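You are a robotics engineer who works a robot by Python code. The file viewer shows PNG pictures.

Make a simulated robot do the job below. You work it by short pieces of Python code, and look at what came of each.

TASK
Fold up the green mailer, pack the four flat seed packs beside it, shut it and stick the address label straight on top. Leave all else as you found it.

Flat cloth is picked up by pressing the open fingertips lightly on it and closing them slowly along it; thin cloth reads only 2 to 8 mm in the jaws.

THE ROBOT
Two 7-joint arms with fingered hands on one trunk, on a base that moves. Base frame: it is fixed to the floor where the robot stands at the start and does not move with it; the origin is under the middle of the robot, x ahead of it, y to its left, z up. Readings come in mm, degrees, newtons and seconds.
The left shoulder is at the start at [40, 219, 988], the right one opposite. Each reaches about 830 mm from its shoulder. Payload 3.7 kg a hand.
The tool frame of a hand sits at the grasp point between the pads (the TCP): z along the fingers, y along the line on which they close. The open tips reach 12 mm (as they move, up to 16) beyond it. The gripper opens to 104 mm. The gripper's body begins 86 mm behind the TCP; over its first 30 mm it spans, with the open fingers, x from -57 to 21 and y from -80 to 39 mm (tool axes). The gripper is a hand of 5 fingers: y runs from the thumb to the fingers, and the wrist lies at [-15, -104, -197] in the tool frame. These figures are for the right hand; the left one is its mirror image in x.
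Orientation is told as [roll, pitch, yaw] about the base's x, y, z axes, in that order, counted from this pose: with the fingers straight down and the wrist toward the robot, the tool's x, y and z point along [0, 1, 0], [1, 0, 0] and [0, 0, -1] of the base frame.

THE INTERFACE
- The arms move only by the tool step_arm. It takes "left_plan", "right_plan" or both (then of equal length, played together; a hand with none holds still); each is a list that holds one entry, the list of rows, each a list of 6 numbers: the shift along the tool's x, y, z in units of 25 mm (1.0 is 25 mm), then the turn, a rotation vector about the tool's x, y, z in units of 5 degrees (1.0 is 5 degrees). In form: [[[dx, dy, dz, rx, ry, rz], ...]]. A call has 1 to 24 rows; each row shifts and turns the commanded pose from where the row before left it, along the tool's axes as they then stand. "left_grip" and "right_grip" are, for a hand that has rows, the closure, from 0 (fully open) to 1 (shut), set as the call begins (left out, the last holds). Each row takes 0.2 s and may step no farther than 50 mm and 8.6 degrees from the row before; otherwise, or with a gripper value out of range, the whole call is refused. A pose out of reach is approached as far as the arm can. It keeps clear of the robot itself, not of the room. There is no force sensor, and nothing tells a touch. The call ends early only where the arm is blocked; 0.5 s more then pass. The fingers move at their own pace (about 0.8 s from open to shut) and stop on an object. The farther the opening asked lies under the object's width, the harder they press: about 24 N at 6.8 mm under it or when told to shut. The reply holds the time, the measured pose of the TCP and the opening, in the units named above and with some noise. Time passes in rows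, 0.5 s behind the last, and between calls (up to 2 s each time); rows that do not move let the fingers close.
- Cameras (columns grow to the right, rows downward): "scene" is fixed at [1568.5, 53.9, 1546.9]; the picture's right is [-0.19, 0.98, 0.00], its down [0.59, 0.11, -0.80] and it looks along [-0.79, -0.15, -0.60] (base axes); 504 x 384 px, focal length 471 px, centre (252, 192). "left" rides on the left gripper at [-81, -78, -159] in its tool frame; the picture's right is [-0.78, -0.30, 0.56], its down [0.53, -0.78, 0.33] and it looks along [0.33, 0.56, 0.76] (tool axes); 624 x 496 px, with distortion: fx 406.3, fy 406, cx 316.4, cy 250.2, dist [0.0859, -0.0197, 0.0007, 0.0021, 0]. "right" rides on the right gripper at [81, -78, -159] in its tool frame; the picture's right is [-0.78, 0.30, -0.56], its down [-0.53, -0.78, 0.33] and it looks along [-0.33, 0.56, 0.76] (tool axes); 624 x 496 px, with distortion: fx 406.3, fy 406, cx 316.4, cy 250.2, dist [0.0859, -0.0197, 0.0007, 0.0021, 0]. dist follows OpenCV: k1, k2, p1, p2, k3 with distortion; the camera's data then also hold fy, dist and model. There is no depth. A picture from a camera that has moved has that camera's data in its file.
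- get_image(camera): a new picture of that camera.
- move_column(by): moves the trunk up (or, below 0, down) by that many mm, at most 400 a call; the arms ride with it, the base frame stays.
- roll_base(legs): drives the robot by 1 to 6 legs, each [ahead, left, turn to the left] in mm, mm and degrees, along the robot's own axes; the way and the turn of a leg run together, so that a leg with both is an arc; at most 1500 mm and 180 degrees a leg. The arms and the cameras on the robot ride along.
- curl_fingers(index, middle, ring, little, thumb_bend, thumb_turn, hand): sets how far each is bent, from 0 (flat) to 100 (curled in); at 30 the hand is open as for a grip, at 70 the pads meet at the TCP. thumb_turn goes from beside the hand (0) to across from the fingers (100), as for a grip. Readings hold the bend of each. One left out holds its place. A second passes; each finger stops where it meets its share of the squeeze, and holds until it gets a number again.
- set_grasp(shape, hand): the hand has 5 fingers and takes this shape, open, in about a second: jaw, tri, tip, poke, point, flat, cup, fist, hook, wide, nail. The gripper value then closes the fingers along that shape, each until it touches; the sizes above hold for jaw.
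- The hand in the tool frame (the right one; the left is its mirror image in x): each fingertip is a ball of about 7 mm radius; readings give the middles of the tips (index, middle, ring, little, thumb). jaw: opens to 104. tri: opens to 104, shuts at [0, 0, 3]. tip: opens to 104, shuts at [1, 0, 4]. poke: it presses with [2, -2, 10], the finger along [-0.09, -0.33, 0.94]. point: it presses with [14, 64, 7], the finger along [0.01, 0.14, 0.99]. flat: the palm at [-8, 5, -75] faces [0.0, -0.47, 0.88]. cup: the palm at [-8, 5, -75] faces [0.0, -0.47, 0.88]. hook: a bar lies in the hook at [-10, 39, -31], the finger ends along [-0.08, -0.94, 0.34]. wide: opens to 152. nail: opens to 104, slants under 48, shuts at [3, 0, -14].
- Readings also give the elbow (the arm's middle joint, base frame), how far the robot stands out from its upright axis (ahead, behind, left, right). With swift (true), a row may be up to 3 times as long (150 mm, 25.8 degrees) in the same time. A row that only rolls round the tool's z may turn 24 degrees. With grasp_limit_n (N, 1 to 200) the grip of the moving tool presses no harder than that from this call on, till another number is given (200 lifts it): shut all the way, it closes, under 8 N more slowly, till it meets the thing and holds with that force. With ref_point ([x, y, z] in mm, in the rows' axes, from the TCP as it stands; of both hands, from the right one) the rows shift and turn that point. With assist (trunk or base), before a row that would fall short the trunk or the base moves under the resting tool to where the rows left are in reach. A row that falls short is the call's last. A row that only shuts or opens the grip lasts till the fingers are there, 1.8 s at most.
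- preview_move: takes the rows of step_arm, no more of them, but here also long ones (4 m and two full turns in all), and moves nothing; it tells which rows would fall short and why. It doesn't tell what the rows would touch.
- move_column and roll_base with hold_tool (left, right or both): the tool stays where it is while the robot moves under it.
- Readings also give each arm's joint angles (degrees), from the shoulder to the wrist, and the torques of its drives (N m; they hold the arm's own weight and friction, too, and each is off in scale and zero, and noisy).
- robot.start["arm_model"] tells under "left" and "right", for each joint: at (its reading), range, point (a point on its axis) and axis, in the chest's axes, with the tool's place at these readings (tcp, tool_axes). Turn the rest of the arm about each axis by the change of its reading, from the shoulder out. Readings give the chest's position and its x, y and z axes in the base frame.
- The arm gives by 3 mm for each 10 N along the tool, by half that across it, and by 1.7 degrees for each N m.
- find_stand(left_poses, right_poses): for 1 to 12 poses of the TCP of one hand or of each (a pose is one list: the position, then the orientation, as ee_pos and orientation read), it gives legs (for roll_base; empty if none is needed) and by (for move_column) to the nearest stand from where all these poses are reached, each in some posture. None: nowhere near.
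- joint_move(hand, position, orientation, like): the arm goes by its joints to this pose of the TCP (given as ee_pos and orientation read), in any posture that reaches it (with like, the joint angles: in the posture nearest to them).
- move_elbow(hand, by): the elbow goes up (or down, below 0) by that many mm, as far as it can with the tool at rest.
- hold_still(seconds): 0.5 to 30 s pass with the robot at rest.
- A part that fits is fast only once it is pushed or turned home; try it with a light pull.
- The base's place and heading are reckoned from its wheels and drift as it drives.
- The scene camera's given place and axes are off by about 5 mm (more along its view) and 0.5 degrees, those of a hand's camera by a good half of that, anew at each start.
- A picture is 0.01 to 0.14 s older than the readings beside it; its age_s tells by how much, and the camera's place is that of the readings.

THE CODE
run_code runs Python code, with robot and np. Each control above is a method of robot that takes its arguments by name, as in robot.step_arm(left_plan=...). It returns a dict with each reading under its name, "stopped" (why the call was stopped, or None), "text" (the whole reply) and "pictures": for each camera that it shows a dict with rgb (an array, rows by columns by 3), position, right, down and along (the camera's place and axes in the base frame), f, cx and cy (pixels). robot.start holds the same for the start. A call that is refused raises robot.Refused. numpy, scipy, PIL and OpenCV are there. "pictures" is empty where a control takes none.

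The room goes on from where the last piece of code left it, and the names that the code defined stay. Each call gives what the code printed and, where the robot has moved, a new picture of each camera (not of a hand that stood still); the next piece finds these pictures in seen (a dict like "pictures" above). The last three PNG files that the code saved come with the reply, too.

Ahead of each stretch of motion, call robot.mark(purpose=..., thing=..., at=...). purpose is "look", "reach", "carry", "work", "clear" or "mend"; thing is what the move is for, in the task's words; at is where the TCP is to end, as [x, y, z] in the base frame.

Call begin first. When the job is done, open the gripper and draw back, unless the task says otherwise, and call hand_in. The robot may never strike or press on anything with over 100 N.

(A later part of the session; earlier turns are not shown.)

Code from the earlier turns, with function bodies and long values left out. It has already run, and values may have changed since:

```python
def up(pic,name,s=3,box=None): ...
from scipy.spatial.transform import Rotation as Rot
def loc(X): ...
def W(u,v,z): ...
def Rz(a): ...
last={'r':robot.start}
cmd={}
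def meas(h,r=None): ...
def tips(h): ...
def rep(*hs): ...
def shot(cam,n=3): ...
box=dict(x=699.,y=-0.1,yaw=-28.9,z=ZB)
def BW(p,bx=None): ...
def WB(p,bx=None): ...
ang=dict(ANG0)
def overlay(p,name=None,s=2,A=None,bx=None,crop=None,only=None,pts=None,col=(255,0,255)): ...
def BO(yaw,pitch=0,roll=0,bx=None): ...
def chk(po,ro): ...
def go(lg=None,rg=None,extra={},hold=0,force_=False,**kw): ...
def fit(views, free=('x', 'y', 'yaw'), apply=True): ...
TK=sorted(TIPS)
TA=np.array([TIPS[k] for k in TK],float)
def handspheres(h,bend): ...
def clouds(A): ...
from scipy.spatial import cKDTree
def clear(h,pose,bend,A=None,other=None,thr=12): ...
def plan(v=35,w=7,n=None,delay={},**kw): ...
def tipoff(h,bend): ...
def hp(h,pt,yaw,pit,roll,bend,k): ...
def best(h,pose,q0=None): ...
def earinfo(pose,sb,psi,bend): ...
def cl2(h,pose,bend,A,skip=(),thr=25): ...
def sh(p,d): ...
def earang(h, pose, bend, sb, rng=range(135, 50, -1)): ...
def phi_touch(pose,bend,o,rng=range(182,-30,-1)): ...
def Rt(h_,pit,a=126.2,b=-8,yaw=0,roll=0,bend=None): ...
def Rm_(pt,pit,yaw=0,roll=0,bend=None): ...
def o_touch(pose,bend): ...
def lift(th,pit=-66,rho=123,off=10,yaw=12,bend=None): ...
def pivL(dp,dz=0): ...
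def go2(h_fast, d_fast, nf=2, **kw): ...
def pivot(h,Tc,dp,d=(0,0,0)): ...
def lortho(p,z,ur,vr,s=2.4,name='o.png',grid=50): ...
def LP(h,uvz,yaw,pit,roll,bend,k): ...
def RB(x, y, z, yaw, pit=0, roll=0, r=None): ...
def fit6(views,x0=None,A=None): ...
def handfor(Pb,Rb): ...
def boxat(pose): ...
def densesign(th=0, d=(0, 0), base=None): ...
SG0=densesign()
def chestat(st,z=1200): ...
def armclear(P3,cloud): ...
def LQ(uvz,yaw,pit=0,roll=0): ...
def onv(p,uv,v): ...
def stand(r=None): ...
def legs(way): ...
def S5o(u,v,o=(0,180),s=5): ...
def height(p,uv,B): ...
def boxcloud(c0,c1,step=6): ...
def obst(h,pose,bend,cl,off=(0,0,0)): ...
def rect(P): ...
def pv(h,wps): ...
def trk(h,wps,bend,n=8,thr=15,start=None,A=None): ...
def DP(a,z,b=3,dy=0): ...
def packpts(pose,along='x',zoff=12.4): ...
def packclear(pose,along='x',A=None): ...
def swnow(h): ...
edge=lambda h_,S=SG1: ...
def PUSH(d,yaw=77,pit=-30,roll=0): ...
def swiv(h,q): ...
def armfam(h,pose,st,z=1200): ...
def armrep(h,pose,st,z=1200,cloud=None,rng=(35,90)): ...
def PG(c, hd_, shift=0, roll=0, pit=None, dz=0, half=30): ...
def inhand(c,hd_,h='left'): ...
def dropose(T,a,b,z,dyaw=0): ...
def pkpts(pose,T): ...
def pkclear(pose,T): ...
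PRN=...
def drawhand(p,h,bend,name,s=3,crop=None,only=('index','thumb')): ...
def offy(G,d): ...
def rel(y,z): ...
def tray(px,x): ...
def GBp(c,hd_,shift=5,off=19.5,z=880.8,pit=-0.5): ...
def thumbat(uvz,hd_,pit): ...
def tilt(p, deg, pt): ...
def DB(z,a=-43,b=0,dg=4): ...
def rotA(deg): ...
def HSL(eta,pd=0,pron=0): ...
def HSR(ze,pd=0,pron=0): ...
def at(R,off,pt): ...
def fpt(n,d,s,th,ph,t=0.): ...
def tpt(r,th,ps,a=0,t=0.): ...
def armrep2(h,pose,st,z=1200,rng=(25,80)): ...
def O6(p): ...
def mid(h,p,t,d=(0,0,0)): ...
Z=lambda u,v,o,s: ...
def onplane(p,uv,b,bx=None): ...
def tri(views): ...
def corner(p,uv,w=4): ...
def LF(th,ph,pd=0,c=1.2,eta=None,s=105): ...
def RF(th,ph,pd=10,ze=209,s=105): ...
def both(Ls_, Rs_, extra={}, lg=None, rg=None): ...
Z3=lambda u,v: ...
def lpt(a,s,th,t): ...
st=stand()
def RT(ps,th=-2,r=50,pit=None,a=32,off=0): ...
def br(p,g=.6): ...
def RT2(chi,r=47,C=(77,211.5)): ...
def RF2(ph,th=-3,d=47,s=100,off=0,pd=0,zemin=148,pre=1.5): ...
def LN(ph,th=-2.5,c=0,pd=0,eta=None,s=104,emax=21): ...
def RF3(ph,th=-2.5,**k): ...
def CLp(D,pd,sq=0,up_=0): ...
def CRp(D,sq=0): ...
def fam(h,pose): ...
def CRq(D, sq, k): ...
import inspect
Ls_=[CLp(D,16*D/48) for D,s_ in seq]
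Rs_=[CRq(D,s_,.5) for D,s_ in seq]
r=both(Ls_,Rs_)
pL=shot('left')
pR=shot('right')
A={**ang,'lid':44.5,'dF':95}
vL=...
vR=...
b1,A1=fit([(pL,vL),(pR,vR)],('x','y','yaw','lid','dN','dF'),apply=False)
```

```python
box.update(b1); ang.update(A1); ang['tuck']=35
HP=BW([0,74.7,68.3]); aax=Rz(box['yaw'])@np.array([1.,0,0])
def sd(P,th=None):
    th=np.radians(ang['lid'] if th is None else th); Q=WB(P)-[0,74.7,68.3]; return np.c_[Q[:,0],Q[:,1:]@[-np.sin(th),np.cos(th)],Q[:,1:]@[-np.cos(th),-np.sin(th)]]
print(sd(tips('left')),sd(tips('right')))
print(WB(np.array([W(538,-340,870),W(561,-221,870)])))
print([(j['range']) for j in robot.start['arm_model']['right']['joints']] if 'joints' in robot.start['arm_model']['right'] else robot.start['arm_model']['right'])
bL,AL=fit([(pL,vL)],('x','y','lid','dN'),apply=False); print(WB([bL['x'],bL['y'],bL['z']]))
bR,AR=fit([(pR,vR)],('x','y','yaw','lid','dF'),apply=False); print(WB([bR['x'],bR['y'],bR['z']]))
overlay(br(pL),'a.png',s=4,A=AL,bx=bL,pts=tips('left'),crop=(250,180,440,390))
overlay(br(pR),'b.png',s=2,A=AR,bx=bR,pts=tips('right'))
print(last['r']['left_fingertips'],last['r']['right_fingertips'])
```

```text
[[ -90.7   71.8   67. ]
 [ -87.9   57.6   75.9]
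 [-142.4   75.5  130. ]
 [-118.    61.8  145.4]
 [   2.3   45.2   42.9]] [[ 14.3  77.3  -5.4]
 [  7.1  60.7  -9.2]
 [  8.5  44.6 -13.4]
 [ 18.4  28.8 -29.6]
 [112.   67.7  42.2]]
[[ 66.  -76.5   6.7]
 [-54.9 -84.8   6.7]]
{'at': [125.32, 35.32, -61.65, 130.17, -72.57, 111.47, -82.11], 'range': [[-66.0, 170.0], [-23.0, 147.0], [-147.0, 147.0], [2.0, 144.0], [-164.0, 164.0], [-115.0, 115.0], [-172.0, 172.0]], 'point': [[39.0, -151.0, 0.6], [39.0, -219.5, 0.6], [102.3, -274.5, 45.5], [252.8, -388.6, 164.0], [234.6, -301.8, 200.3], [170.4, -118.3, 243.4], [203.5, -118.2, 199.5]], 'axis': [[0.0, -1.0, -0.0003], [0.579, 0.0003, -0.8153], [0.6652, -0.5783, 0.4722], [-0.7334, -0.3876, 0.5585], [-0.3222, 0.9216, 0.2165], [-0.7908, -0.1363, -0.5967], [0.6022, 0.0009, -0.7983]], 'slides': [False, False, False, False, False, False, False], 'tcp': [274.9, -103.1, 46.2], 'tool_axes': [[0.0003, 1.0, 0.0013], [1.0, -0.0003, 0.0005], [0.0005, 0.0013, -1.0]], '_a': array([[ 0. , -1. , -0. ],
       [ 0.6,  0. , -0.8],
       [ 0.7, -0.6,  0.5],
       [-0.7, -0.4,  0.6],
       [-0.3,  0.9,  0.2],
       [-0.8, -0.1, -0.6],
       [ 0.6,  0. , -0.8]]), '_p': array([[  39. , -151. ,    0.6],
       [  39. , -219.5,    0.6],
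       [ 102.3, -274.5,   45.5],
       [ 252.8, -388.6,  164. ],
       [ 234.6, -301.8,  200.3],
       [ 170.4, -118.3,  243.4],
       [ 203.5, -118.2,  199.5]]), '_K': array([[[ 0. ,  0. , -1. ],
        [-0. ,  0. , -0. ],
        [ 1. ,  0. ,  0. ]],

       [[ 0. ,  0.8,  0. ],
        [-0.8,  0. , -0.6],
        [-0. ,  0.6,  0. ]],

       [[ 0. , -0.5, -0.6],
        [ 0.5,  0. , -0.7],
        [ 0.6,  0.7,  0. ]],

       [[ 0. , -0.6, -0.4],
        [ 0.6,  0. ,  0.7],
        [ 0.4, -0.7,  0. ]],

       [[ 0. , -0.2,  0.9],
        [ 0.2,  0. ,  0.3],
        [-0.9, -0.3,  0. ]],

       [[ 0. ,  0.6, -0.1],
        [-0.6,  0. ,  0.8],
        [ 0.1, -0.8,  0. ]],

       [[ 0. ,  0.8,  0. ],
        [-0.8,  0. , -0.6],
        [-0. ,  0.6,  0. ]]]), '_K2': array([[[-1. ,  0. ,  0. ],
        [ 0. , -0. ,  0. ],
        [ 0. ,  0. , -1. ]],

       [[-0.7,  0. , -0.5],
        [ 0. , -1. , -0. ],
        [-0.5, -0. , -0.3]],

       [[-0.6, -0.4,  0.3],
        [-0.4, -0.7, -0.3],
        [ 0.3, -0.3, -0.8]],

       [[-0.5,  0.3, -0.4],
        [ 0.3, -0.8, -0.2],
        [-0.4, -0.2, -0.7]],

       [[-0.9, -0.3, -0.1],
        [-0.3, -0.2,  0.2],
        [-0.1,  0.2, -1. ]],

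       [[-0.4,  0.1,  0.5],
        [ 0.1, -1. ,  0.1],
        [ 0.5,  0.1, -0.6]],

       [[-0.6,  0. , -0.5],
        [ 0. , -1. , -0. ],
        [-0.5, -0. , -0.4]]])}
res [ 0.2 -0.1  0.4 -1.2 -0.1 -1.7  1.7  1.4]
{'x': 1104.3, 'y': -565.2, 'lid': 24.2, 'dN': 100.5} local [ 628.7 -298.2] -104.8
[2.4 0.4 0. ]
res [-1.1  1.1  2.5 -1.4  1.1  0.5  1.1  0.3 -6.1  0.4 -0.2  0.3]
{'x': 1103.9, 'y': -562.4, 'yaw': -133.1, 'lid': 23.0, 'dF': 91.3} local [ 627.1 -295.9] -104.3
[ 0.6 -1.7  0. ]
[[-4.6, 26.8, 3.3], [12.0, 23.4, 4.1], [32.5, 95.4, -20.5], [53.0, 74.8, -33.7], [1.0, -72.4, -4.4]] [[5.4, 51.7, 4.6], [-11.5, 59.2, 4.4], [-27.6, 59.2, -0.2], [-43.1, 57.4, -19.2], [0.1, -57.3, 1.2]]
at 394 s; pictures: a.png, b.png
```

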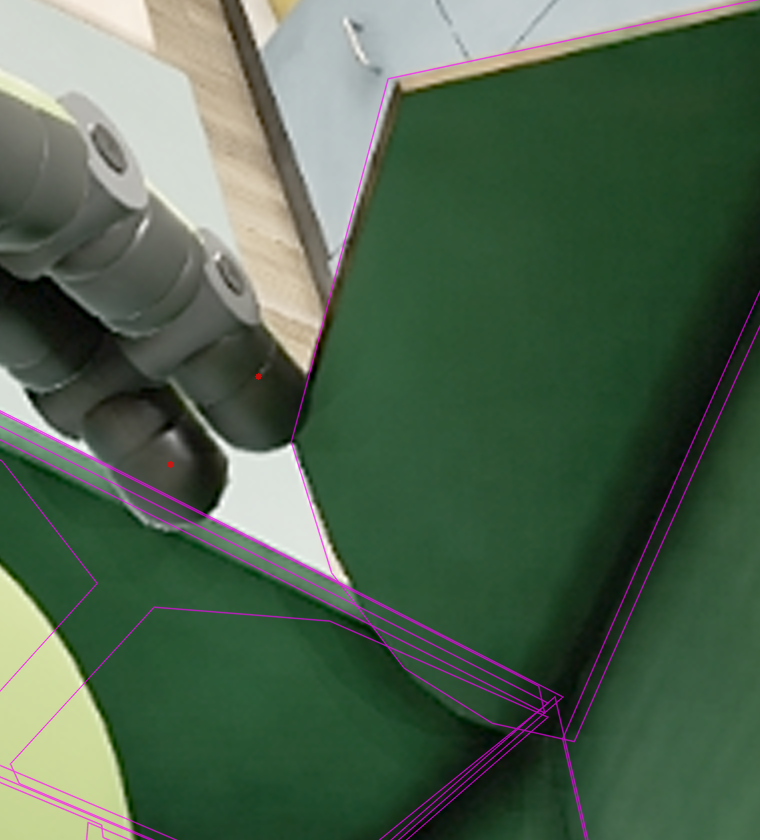

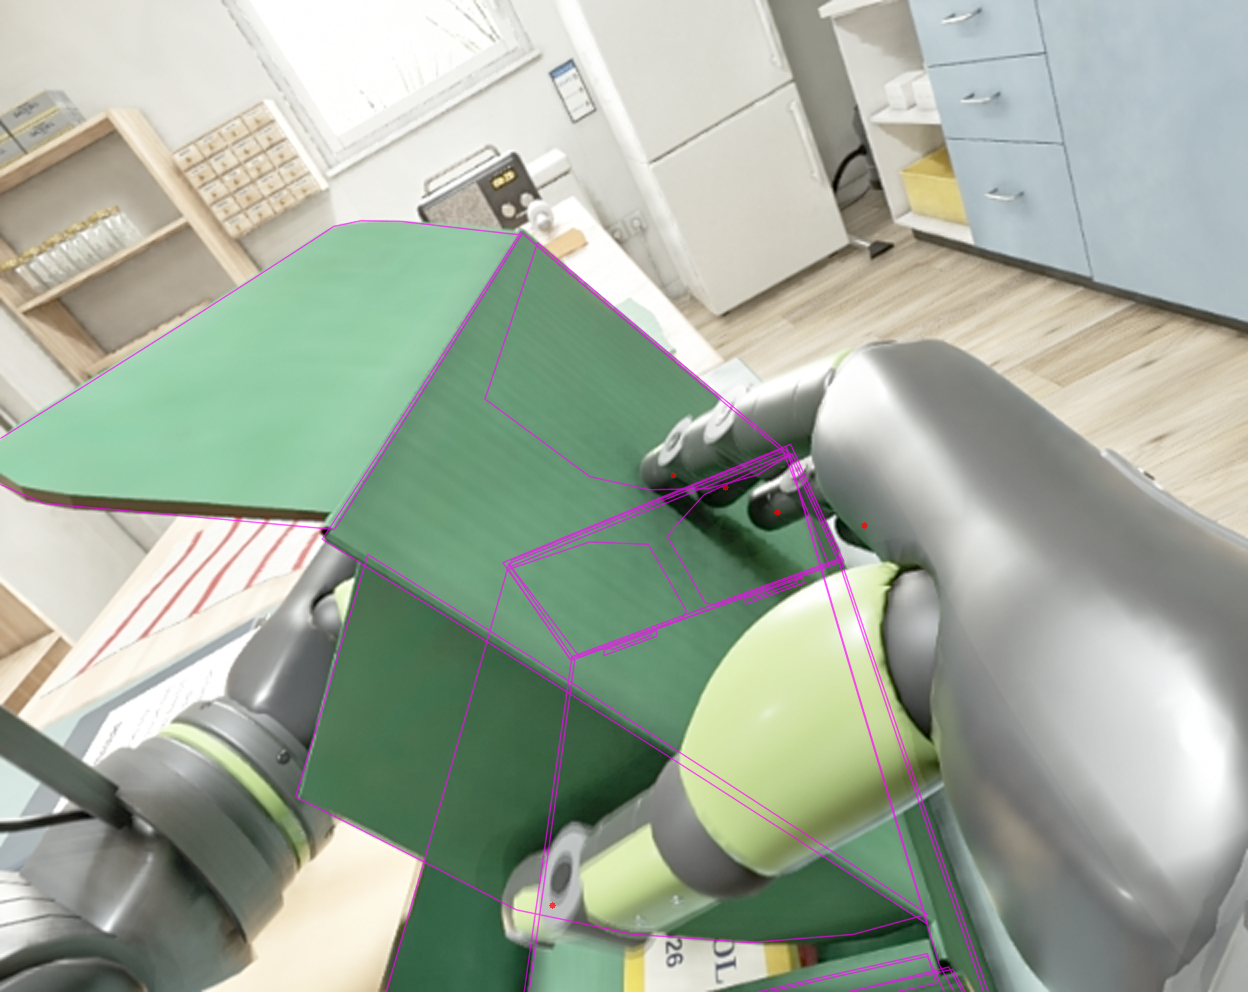

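```python
cL=cmd['left']; cR=cmd['right']
iL=cL[1].T@(tips('left')[0]-meas('left')[0]); iR=cR[1].T@(tips('right')[0]-meas('right')[0])
def L2(D,pd,lag=0,sq=0):
    t=cL[0]+cL[1]@iL; t2=HP+rotA(D-lag)@(t-HP)+aax*sq; R=rotA(-pd)@cL[1]; return (t2-R@iL,R)
def R2(D,k,yw=0):
    t=cR[0]+cR[1]@iR; t2=HP+rotA(D)@(t-HP); R=Rz(yw)@rotA(k*D)@cR[1]; return (t2-R@iR,R)
bl=last['r']['left_bend']; brr=last['r']['right_bend']; FR=np.array(last['r']['right_fingertips'])
for k in (-.2,0,.2,.4):
    print('k',k,pv('right',[R2(9,k),R2(18,k)])[1],pv('right',[R2(15,k),R2(30,k)])[1]); p=R2(18,k); print(sd(p[0]+FR@p[1].T,ang['lid']+18).round(0).tolist())
for pd in (0,8,14):
  for D in (0,12,16,20):
    A={**ang,'lid':ang['lid']+D}; l=L2(D,pd*D/16,1); print(pd,D,clear('left',l,bl,A,(R2(D,0),brr),thr=6),obst('left',l,bl,PRN))
print(fam('right',cR))
```

```text
k -0.2 ['every row is in reach'] ['every row is in reach']
[[13.0, 78.0, -2.0], [6.0, 61.0, 0.0], [7.0, 45.0, 2.0], [17.0, 24.0, -7.0], [111.0, 87.0, 45.0]]
k 0 ['every row is in reach'] ['every row is in reach']
[[13.0, 78.0, -2.0], [6.0, 61.0, -1.0], [7.0, 44.0, 0.0], [17.0, 24.0, -10.0], [111.0, 84.0, 45.0]]
k 0.2 ['every row is in reach'] ['every row is in reach']
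[[13.0, 78.0, -2.0], [6.0, 61.0, -2.0], [7.0, 44.0, -2.0], [17.0, 25.0, -14.0], [111.0, 81.0, 45.0]]
k 0.4 ['every row is in reach'] ['every row is in reach']
[[13.0, 78.0, -2.0], [6.0, 61.0, -3.0], [7.0, 44.0, -4.0], [17.0, 26.0, -17.0], [111.0, 78.0, 45.0]]
0 0 ['little3~oN 1', 'little2~rN 4', 'little2~iN 4', 'little1~F 2', 'little3~eFN 3', 'index3~dN -7'] ('palm', 66)
0 12 ['ring2~oN 2', 'ring2~rN 6', 'ring2~F 4', 'ring2~eFN 5', 'index3~dN -7'] ('palm', 62)
0 16 ['ring2~oN 2', 'middle1~F 3', 'ring2~eFN 4', 'cam~tuck -3', 'index3~dN -6'] ('palm', 62)
0 20 ['ring2~oN 3', 'middle1~F -3', 'ring2~eFN 5', 'cam~tuck -11', 'index3~dN -6'] ('palm', 64)
8 0 ['little3~oN 1', 'little2~rN 4', 'little2~iN 4', 'little1~F 2', 'little3~eFN 3', 'index3~dN -7'] ('palm', 66)
8 12 ['cam~tuck -7', 'index3~dN -6'] ('palm', 58)
8 16 ['ring2~oN 5', 'cam~tuck -17', 'index3~dN -6'] ('palm', 57)
8 20 ['ring2~oN 5', 'middle1~F 5', 'cam~tuck -14', 'index3~dN -6'] ('palm', 57)
14 0 ['little3~oN 1', 'little2~rN 4', 'little2~iN 4', 'little1~F 2', 'little3~eFN 3', 'index3~dN -7'] ('palm', 66)
14 12 ['cam~tuck -15', 'index3~dN -6'] ('palm', 56)
14 16 ['cam~tuck -14', 'index3~dN -6'] ('palm', 55)
14 20 ['bracket~tuck -12', 'index3~dN -5'] ('palm', 54)
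[(94, [75, 9, -110, 105, 162, 70, -7]), (85, [69, 10, -103, 105, 160, 68, -14]), (77, [63, 12, -97, 105, 158, 65, -21]), (69, [56, 12, -90, 105, 156, 63, -28]), (60, [50, 12, -84, 105, 155, 60, -35]), (52, [44, 11, -77, 105, 154, 57, -42]), (44, [37, 9, -71, 105, 153, 54, -49]), (36, [32, 7, -65, 105, 153, 51, -57]), (28, [26, 4, -59, 105, 154, 48, -65]), (20, [21, 0, -53, 105, 155, 45, -73]), (12, [16, -2, -48, 105, 157, 43, -81]), (4, [12, -6, -44, 105, 159, 40, -90]), (-3, [8, -11, -40, 105, 162, 38, -99])]
at 397 s; pictures: scene
```

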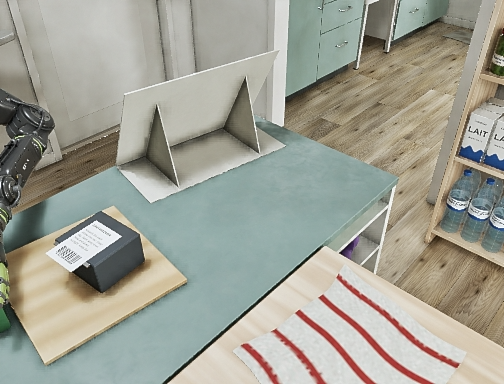

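```python
bax=Rz(box['yaw'])@np.array([0,1.,0])
def rotB(d): return Rot.from_rotvec(bax*np.radians(d)).as_matrix()
def L2(D,pd,yw=0,rl=0,lag=0,sq=0):
    t=cL[0]+cL[1]@iL; t2=HP+rotA(D-lag)@(t-HP)+aax*sq; R=rotB(rl)@Rz(yw)@rotA(-pd)@cL[1]; return (t2-R@iL,R)
P_,r_,nm_=handspheres('left',bl)
def score(D,l):
    A={**ang,'lid':ang['lid']+D}; X=WB(l[0]+P_@l[1].T); best=(99,)
    for k,c in clouds(A).items():
        if k=='dN': continue
        d=cKDTree(c).query(X)[0]-r_-1.3; i=d.argmin()
        if d[i]<best[0]: best=(round(d[i],1),nm_[i],k)
    th=X[nm_=='thumb2'][:,2].min()
    return best,round(th)
for D in (16,20):
  out=[]
  for pd in (-4,0,4,8):
    for yw in (0,-6,-12):
      for rl in (-10,-5,0,5,10):
        out.append((score(D,L2(D,pd,yw,rl,1)),pd,yw,rl))
  out.sort(reverse=True); print(D,out[:8])
```

```text
16 [(((np.float64(3.9), np.str_('ring2'), 'oN'), 84), 8, 0, -10), (((np.float64(3.5), np.str_('middle2'), 'iN'), 65), 8, -12, 0), (((np.float64(3.2), np.str_('ring2'), 'oN'), 75), 8, -6, -5), (((np.float64(3.2), np.str_('middle2'), 'iN'), 56), 8, -12, 5), (((np.float64(3.1), np.str_('ring2'), 'oN'), 86), 4, 0, -10), (((np.float64(2.7), np.str_('ring2'), 'oN'), 58), 4, -6, 5), (((np.float64(2.5), np.str_('ring2'), 'oN'), 75), 8, -12, -5), (((np.float64(2.4), np.str_('ring2'), 'oN'), 85), 8, -6, -10)]
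20 [(((np.float64(2.9), np.str_('middle1'), 'F'), 68), 8, -6, -5), (((np.float64(2.8), np.str_('middle1'), 'F'), 78), 8, -6, -10), (((np.float64(2.4), np.str_('middle2'), 'iN'), 68), 8, -12, -5), (((np.float64(2.1), np.str_('middle2'), 'iN'), 59), 8, -12, 0), (((np.float64(2.0), np.str_('ring2'), 'oN'), 78), 8, -12, -10), (((np.float64(0.8), np.str_('middle1'), 'F'), 79), 4, 0, -10), (((np.float64(0.1), np.str_('middle1'), 'F'), 80), 4, -6, -10), (((np.float64(0.1), np.str_('middle1'), 'F'), 70), 4, -6, -5)]
at 397 s; pictures: none, as the robot has not moved
```

```python
fr=[.12,.3,.52,.74,.9,1.]
Ls_=[L2(16*f,7*f,-3*f,-9*f,lag=1.2*min(1,f*3),sq=1.5*min(1,f*3)) for f in fr]; Rs_=[R2(19.5*f,.4) for f in fr]
robot.mark(purpose='work',thing='lid of the green mailer',at=[float(x) for x in Rs_[-1][0]])
r=both(Ls_,Rs_)
print(r.get('stopped')); rep(); print(last['r']['left_fingertips'],last['r']['right_fingertips'])
pL=shot('left'); pR=shot('right')
A={**ang,'lid':40}
overlay(br(pL),'a.png',s=1.6,A=A); overlay(br(pR),'b.png',s=1.6,A=A)
```

```text
None
left P [1136.2 -505.7  942.4] err [-1.2  0.7  0.4] [-0.2  0.2  0. ] gap 82.4 bend [56.0, 57.0, 3.0, 3.0, 3.0, 100.0] 
   q [26.1, 53.2, -37.0, 96.8, 47.4, -18.1, 84.4] elbow [641.9, -612.7, 1025.5]
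right P [1074.2 -616.   976. ] err [ 3.  -1.9  2.4] [ 0.3 -0.9 -0.7] gap 91.0 bend [35.0, 29.0, 30.0, 30.0, 38.0, 97.0] 
   q [62.2, 7.7, -96.4, 103.3, 161.4, 69.3, -31.7] elbow [1236.1, -1040.8, 1049.1]
t 398.7 chest [836.3, -1060.9, 1197.6] base [837.6, -1062.5, 40.5]
[[-3.8, 27.0, 3.2], [12.0, 23.4, 4.1], [32.5, 95.4, -20.5], [53.0, 74.8, -33.7], [1.0, -72.4, -4.4]] [[5.6, 53.2, 4.4], [-11.1, 61.0, 3.8], [-27.6, 59.2, -0.2], [-43.1, 57.4, -19.2], [0.1, -57.3, 1.2]]
at 400 s; pictures: scene, right, left, a.png, b.png
```

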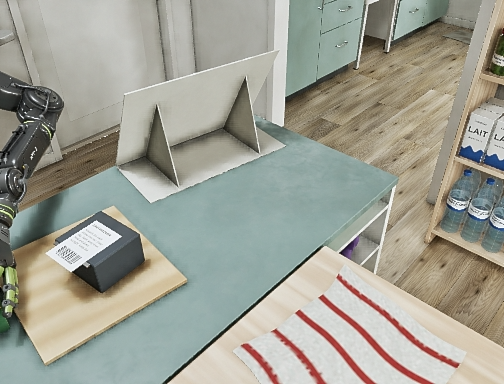

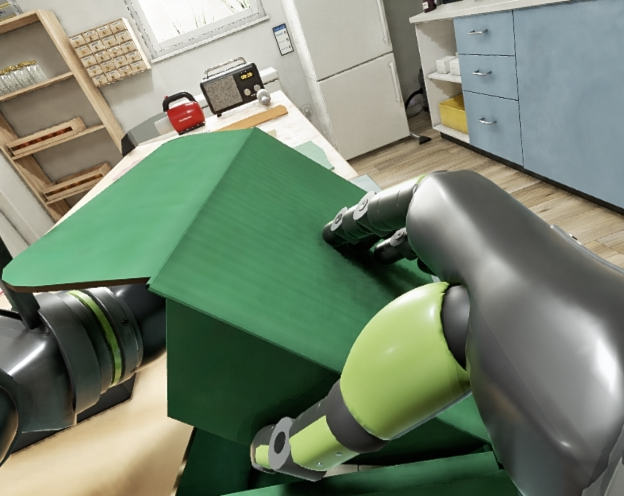

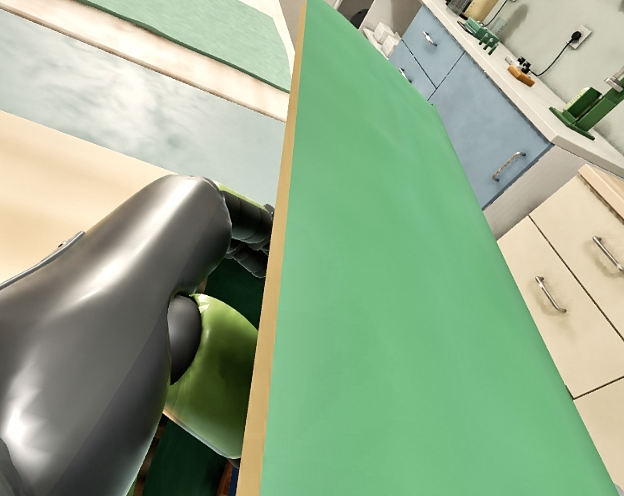

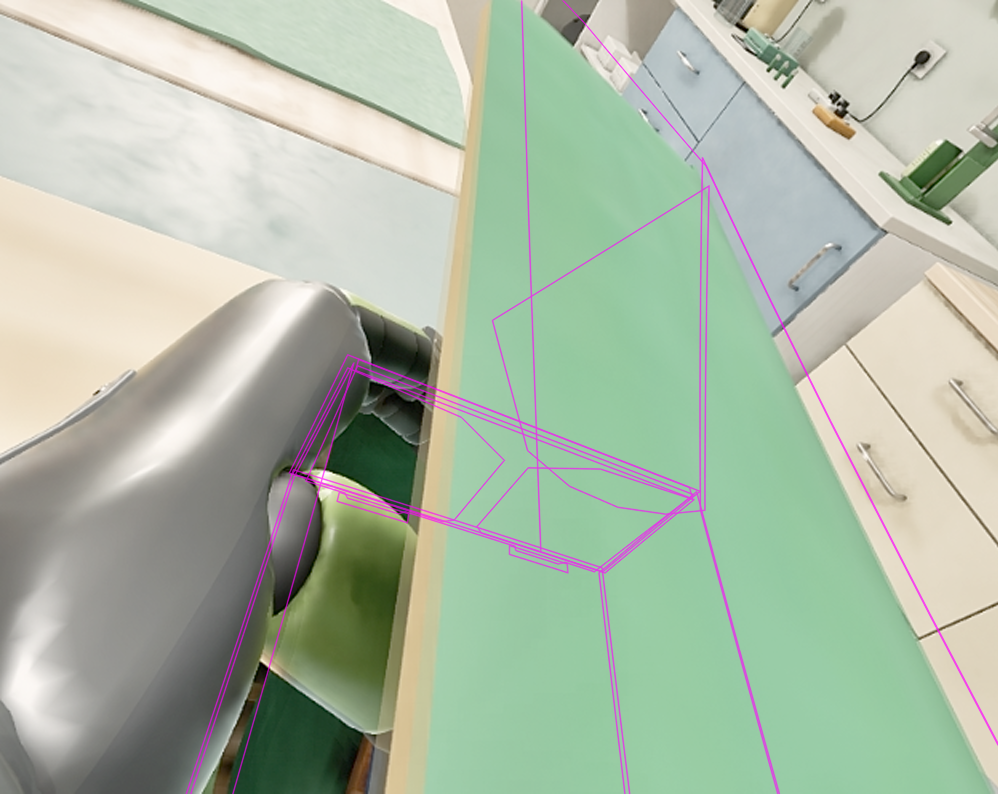

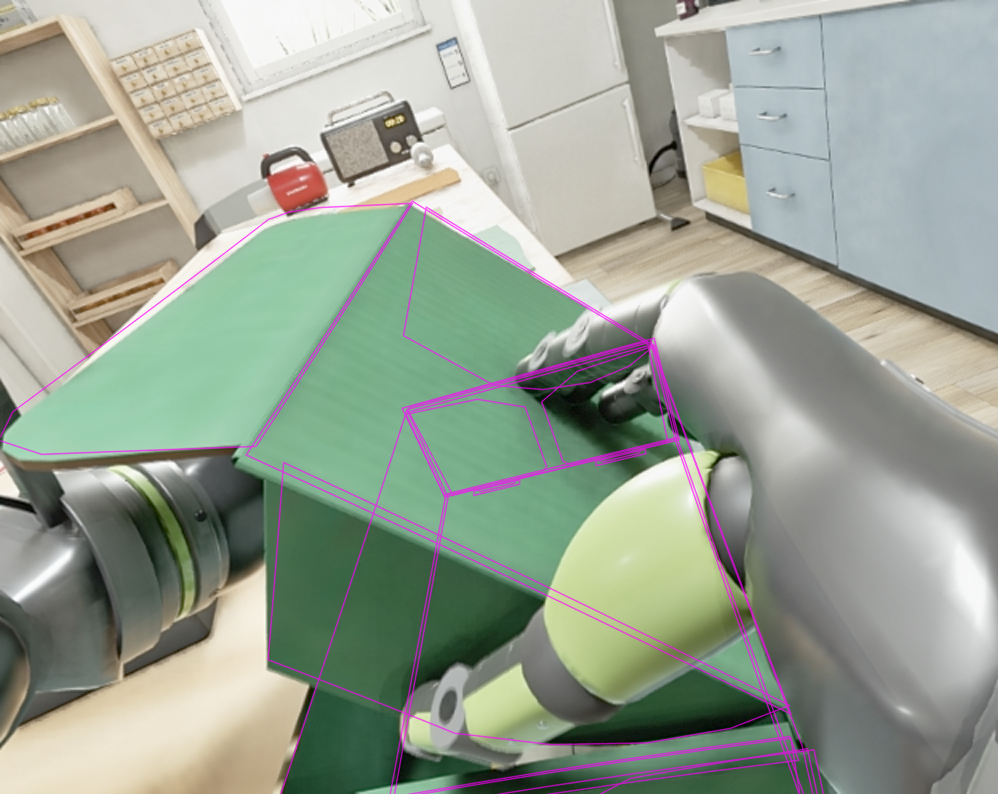

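```python
up(br(pR,.6),'a.png',3,(120,230,520,496)); up(br(pR,.7),'b.png',3,(0,100,320,330))
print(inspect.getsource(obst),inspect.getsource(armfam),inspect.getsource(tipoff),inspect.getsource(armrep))
```

```text
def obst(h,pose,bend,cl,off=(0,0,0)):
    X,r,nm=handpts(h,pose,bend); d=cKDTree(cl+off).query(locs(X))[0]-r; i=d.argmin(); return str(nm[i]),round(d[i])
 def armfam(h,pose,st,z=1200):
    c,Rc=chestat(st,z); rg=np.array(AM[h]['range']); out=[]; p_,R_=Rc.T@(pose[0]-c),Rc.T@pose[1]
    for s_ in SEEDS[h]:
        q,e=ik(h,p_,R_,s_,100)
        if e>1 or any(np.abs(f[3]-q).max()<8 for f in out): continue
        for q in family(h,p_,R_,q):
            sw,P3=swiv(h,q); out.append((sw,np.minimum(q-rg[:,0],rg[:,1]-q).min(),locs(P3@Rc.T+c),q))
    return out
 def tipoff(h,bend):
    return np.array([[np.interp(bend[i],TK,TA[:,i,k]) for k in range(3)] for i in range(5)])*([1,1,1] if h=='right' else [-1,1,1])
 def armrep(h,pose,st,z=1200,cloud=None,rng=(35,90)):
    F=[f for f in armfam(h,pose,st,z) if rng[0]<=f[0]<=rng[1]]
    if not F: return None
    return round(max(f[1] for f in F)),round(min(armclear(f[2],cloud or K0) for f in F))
at 400 s; pictures: a.png, b.png
```

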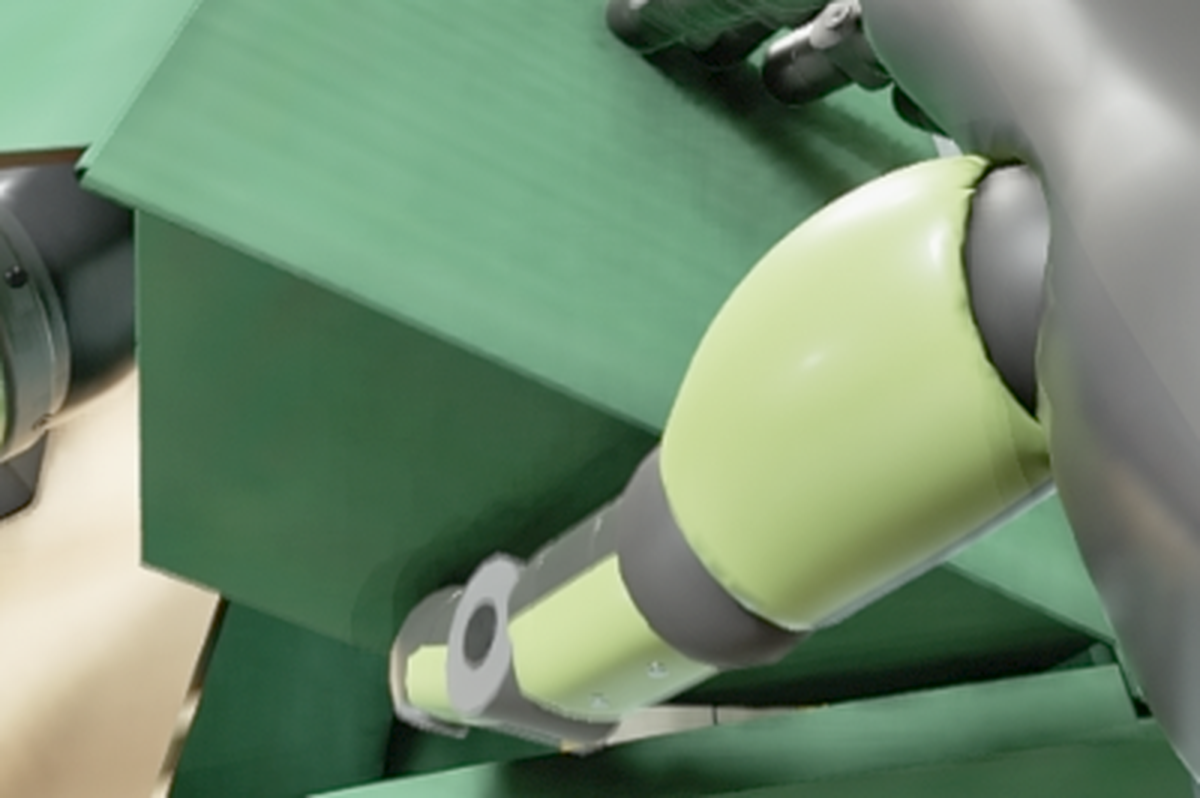

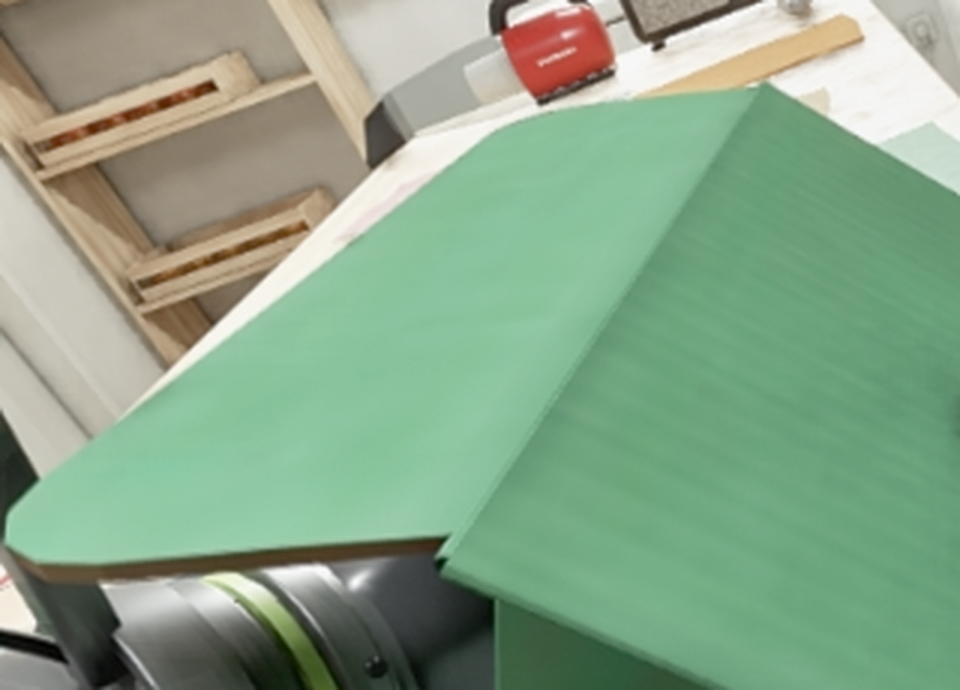

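```python
vR=[('lid',104.3,287,(147,290)),('d',104.3,280,(164.7,299)),('d',163,259,(167,417.3)),('lid',104.3,143,(489,444)),('o',184.3,74.5,(501,469)),('lid',-104.3,287,(255,128)),('tuck',101,331,(14,288)),('tuck',95,344,(1.5,280))]
b1,A1=fit([(pR,vR)],('x','y','yaw','lid','dF','tuck'),apply=False)
print(WB([b1['x'],b1['y'],b1['z']]))
overlay(br(pR),'a.png',s=1.6,A=A1,bx=b1); overlay(br(pL),'b.png',s=1.2,A=A1,bx=b1)
print(loc(last['r']['left_elbow']))
for yw in (90,105,120,135):
    for pt in (-10,-25,-40):
        print(yw,pt,[ (armrep2('left',at(BO(yw,pt),(0,-38,3),(15,-80,h_)),st),armrep('left',at(BO(yw,pt),(0,-38,3),(15,-80,h_)),st,rng=(25,70))) for h_ in (175,85)])
print(TK,TA[:,0],TA[:,4])
```

```text
res [-1.6 -0.2  1.1 -0.5  0.3  0.1 -0.5 -0.9  0.1  0.9  0.7  0.7  6.4  0.6 -6.1 -0.2]
{'x': 1106.0, 'y': -561.0, 'yaw': -134.4, 'lid': 41.9, 'dF': 90.5, 'tuck': 33.5} local [ 628.2 -293.7] -105.6
[-1.8 -1.2  0. ]
[ 246.4 -562.6 1025.5]
90 -10 [((37, 78, [80, 55, -71, 77, 124, -78, -64]), (32, 140)), ((43, 79, [67, 54, -67, 76, 120, -72, -71]), (36, 131))]
90 -25 [((34, 66, [64, 54, -49, 73, 128, -81, -69]), (34, 116)), ((36, 67, [53, 51, -46, 70, 125, -78, -78]), (36, 110))]
90 -40 [((29, 57, [52, 51, -33, 68, 134, -85, -74]), (29, 90)), ((30, 60, [45, 48, -35, 62, 133, -84, -86]), (30, 91))]
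105 -10 [((47, 77, [77, 59, -67, 85, 116, -67, -48]), (42, 140)), ((52, 76, [60, 57, -59, 84, 110, -62, -54]), (46, 130))]
105 -25 [((45, 61, [52, 57, -35, 85, 117, -70, -54]), (45, 117)), ((48, 62, [40, 53, -31, 82, 114, -66, -64]), (48, 108))]
105 -40 [((42, 48, [37, 50, -13, 83, 120, -72, -61]), (42, 92)), ((42, 51, [29, 47, -15, 77, 121, -71, -74]), (42, 86))]
120 -10 [((51, 79, [77, 63, -68, 93, 106, -58, -29]), (50, 143)), ((52, 79, [59, 61, -60, 92, 101, -51, -35]), (52, 133))]
120 -25 [((48, 74, [56, 67, -47, 96, 114, -49, -41]), (48, 130)), ((51, 73, [39, 62, -39, 93, 112, -45, -50]), (51, 118))]
120 -40 [((47, 55, [27, 56, -10, 96, 114, -53, -50]), (47, 110)), ((53, 46, [17, 44, -3, 91, 108, -58, -61]), (53, 98))]
135 -10 [((44, 78, [74, 65, -65, 100, 90, -54, -7]), (44, 146)), ((45, 78, [56, 63, -57, 99, 83, -47, -10]), (45, 140))]
135 -25 [((38, 79, [58, 71, -53, 105, 95, -37, -14]), (38, 146)), ((41, 80, [40, 67, -46, 102, 92, -29, -22]), (41, 134))]
135 -40 [((36, 79, [32, 74, -33, 108, 113, -21, -36]), (36, 138)), ((41, 79, [19, 67, -29, 103, -56, 18, 121]), (41, 124))]
[0, 15, 30, 50, 70, 85, 100] [[ 10.4  96.  -24. ]
 [  6.   83.  -14. ]
 [  6.   58.    3. ]
 [  6.   32.    7. ]
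 [  6.    7.    4. ]
 [  5.  -12.  -25. ]
 [  6.   -7.  -56. ]] [[  0. -83. -14.]
 [  0. -72.  -4.]
 [  0. -60.   2.]
 [  0. -33.   6.]
 [  0.  -8.   3.]
 [  0.  -5. -10.]
 [  0.  -5. -20.]]
at 400 s; pictures: a.png, b.png
```

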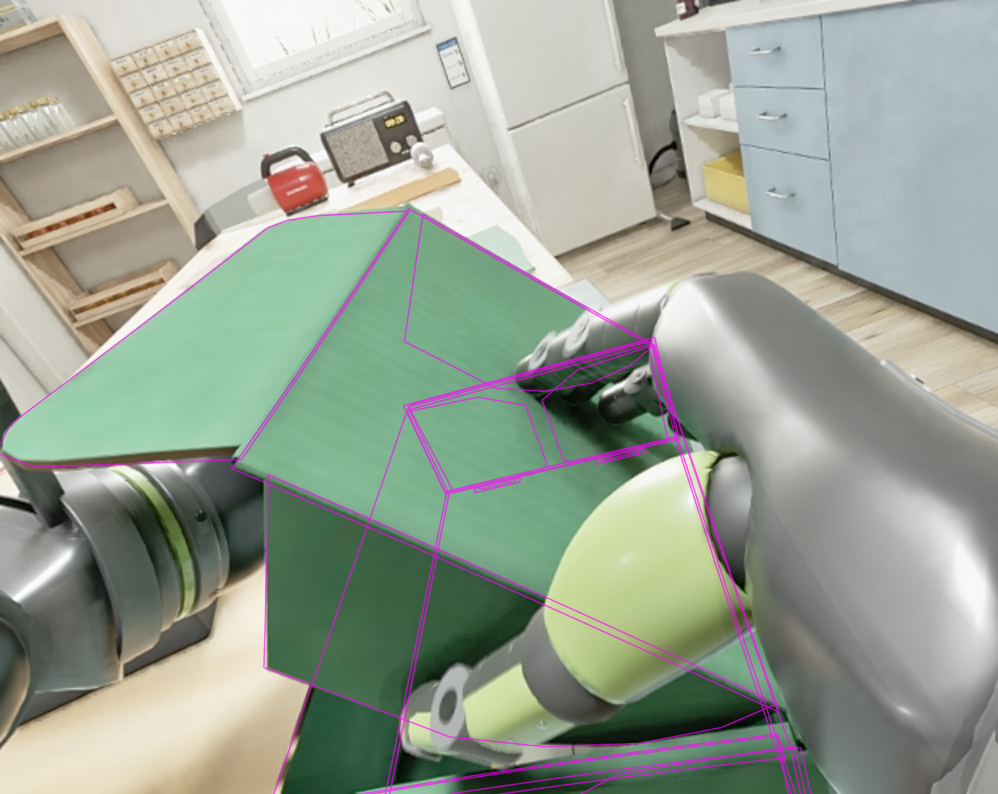

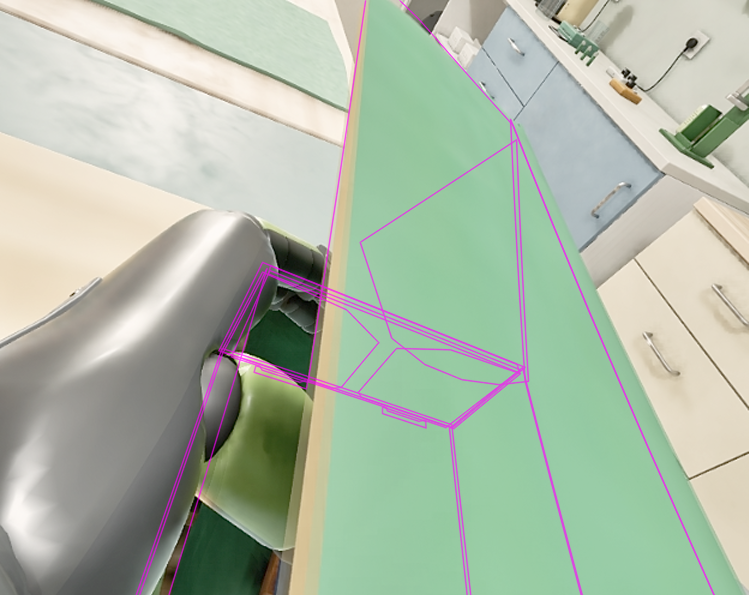

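```python
box.update(b1); ang.update(A1); ang['dN']=95
HP=BW([0,74.7,68.3]); aax=Rz(box['yaw'])@np.array([1.,0,0])
cL=cmd['left']; RLt=BO(102,-25)
TH=np.array([0,-44,4.5])   # thumb at bend 42
top=at(RLt,TH,tpt(42,42,33.5,15,-22)); print(tpt(42,42,33.5,15,-22),tpt(42,42,33.5,15,22),WB(top[0]),WB(cL[0]))
def slerpR(R0,R1,t): return Rot.from_rotvec(Rot.from_matrix(R1@R0.T).as_rotvec()*t).as_matrix()@R0
print(np.degrees(Rot.from_matrix(RLt@cL[1].T).magnitude()))
def scan(h,wps,bend,other=None,thr=10,A=None,**kw):
    po,ro=plan(**{h:wps},**kw)
    for i,p in enumerate(po[h]):
        b=bend(i) if callable(bend) else bend
        print(i,WB(p[0]).round(0),clear(h,p,b,A,other,thr),obst(h,p,b,PRN))
    print(chk(po,ro))
w1=sh(cL,(2,-35,16)); w2=(BW([-45,-125,150]),slerpR(cL[1],RLt,.25))
scan('left',[w1,w2],last['r']['left_bend'])
```

```text
[ 15.  -58.  207.1] [ 15.  -69.  164.5] [  7.1 -20.9 229.8] [-61.  -15.8  78.7]
102.63855708133251
0 [-60. -32.  86.] ['middle2~F 9', 'index3~dN 5'] ('palm', 38)
1 [-58. -59. 100.] [] ('palm', 15)
2 [-55. -82. 114.] [] ('little1', 12)
3 [ -51. -103.  128.] [] ('little2', 30)
4 [ -47. -119.  143.] [] ('little1', 51)
5 [ -45. -125.  150.] [] ('little1', 61)
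(6, ['every row is in reach'])
at 402 s; pictures: scene
```

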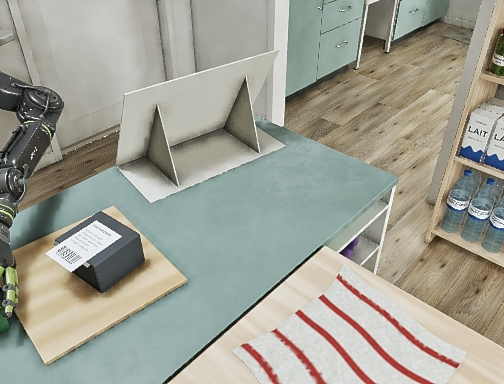

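```python
w1=sh(cL,(5,-28,20)); w2=(BW([-32,-118,160]),slerpR(cL[1],RLt,.25))
scan('left',[w1,w2],last['r']['left_bend'],thr=14)
sv=cmd['left']; cmd['left']=w2
w3=(BW([-12,-110,225]),slerpR(cL[1],RLt,.55)); w4=(BW([4,-50,245]),slerpR(cL[1],RLt,.92))
try: scan('left',[w3,w4,top],[42,42,30,30,42],(cmd['right'],last['r']['right_bend']),thr=20)
finally: cmd['left']=sv
```

```text
0 [-59. -30.  88.] ['middle2~F 13', 'index2~dN 4'] ('palm', 41)
1 [-54. -53. 106.] ['index3~dN 12'] ('palm', 24)
2 [-48. -75. 123.] [] ('little1', 23)
3 [-42. -94. 139.] [] ('little1', 41)
4 [ -35. -111.  153.] [] ('little1', 62)
5 [ -32. -118.  160.] [] ('little1', 71)
(6, ['every row is in reach'])
0 [ -29. -119.  170.] ['index3~tuck 19'] ('little3', 80)
1 [ -25. -119.  188.] ['index3~tuck 18', 'wrist~sign 16'] ('little3', 105)
2 [ -20. -117.  205.] ['wrist~sign 16'] ('thumb2', 123)
3 [ -16. -114.  217.] [] ('thumb2', 132)
4 [ -12. -110.  226.] [] ('thumb2', 138)
5 [  -8. -104.  231.] [] ('thumb2', 143)
6 [ -5. -95. 236.] [] ('thumb2', 149)
7 [ -2. -84. 241.] [] ('thumb2', 156)
8 [  0. -71. 243.] [] ('thumb2', 162)
9 [  3. -55. 245.] [] ('thumb2', 168)
10 [  6. -35. 238.] ['thumb2~tuck 17'] ('thumb2', 173)
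11 [  7. -21. 230.] ['thumb2~tuck 13'] ('thumb2', 174)
(12, ['every row is in reach'])
at 405 s; pictures: scene
```

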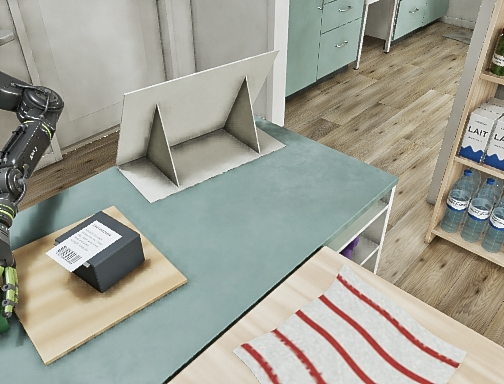

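```python
w2=(BW([-32,-116,160]),Rz(8)@slerpR(cL[1],RLt,.25)); w3=(BW([-12,-106,225]),Rz(12)@slerpR(cL[1],RLt,.55)); w4=(BW([4,-50,245]),Rz(3)@slerpR(cL[1],RLt,.92))
po,ro=plan(left=[w1,w2]); print([(clear('left',p,last['r']['left_bend'],thr=12),obst('left',p,last['r']['left_bend'],PRN)[1],obst('left',p,last['r']['left_bend'],SG0)[1]) for p in po['left']])
sv=cmd['left']; cmd['left']=w2
po,ro=plan(left=[w3,w4,top]); print([(clear('left',p,[42,42,30,30,42],thr=12),obst('left',p,[42]*5,SG0)[1]) for p in po['left']]); cmd['left']=sv
```

```text
[(['index2~dN 4'], 40, 184), ([], 24, 153), ([], 30, 122), ([], 57, 93), ([], 72, 80)]
[([], 77), ([], 74), ([], 73), ([], 77), ([], 81), ([], 86), ([], 95), ([], 107), ([], 122), ([], 140), ([], 159), ([], 178), ([], 189)]
at 405 s; pictures: none, as the robot has not moved
```

```python
robot.mark(purpose='reach',thing='tuck flap of the green mailer',at=[float(x) for x in top[0]])
go(left=[w1,w2])
pL1=robot.get_image(camera='left')
go(left=[w3,w4,top],lg=.3)
rep(); print(last['r']['left_fingertips'],last['r']['right_fingertips'])
pL=shot('left'); pR=shot('right')
overlay(br(pL),'a.png',s=1.6); overlay(br(pR),'b.png',s=1.6); up(br(pL1['pictures']['left']),'c.png',1.6)
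```

```text
left P [1085.9 -552.4 1093.3] err [-0.2 -0.9  0.2] [-0.3  0.1 -0.2] gap 75.0 bend [42.0, 42.0, 95.0, 96.0, 41.0, 99.0] 
   q [57.1, 51.1, -31.5, 85.0, 112.9, -77.3, -48.7] elbow [709.8, -570.7, 1103.3]
right P [1069.4 -614.2  973.6] err [-1.8 -0.1  0. ] [-0.  -0.1 -0.1] gap 91.7 bend [32.0, 30.0, 30.0, 30.0, 38.0, 97.0] 
   q [61.9, 7.7, -96.5, 103.0, 161.6, 68.3, -31.4] elbow [1236.9, -1042.5, 1049.2]
t 411.0 chest [835.7, -1059.9, 1199.5] base [837.5, -1062.5, 40.5]
[[-8.8, 43.5, 3.9], [8.7, 42.5, 4.2], [24.4, -6.5, -55.0], [36.7, -8.4, -62.3], [-0.5, -44.0, 3.5]] [[5.8, 55.2, 3.4], [-11.3, 60.4, 3.7], [-27.6, 59.2, -0.2], [-43.1, 57.4, -19.2], [1.9, -56.3, 0.7]]
at 412 s; pictures: scene, right, left, a.png, b.png, c.png
```

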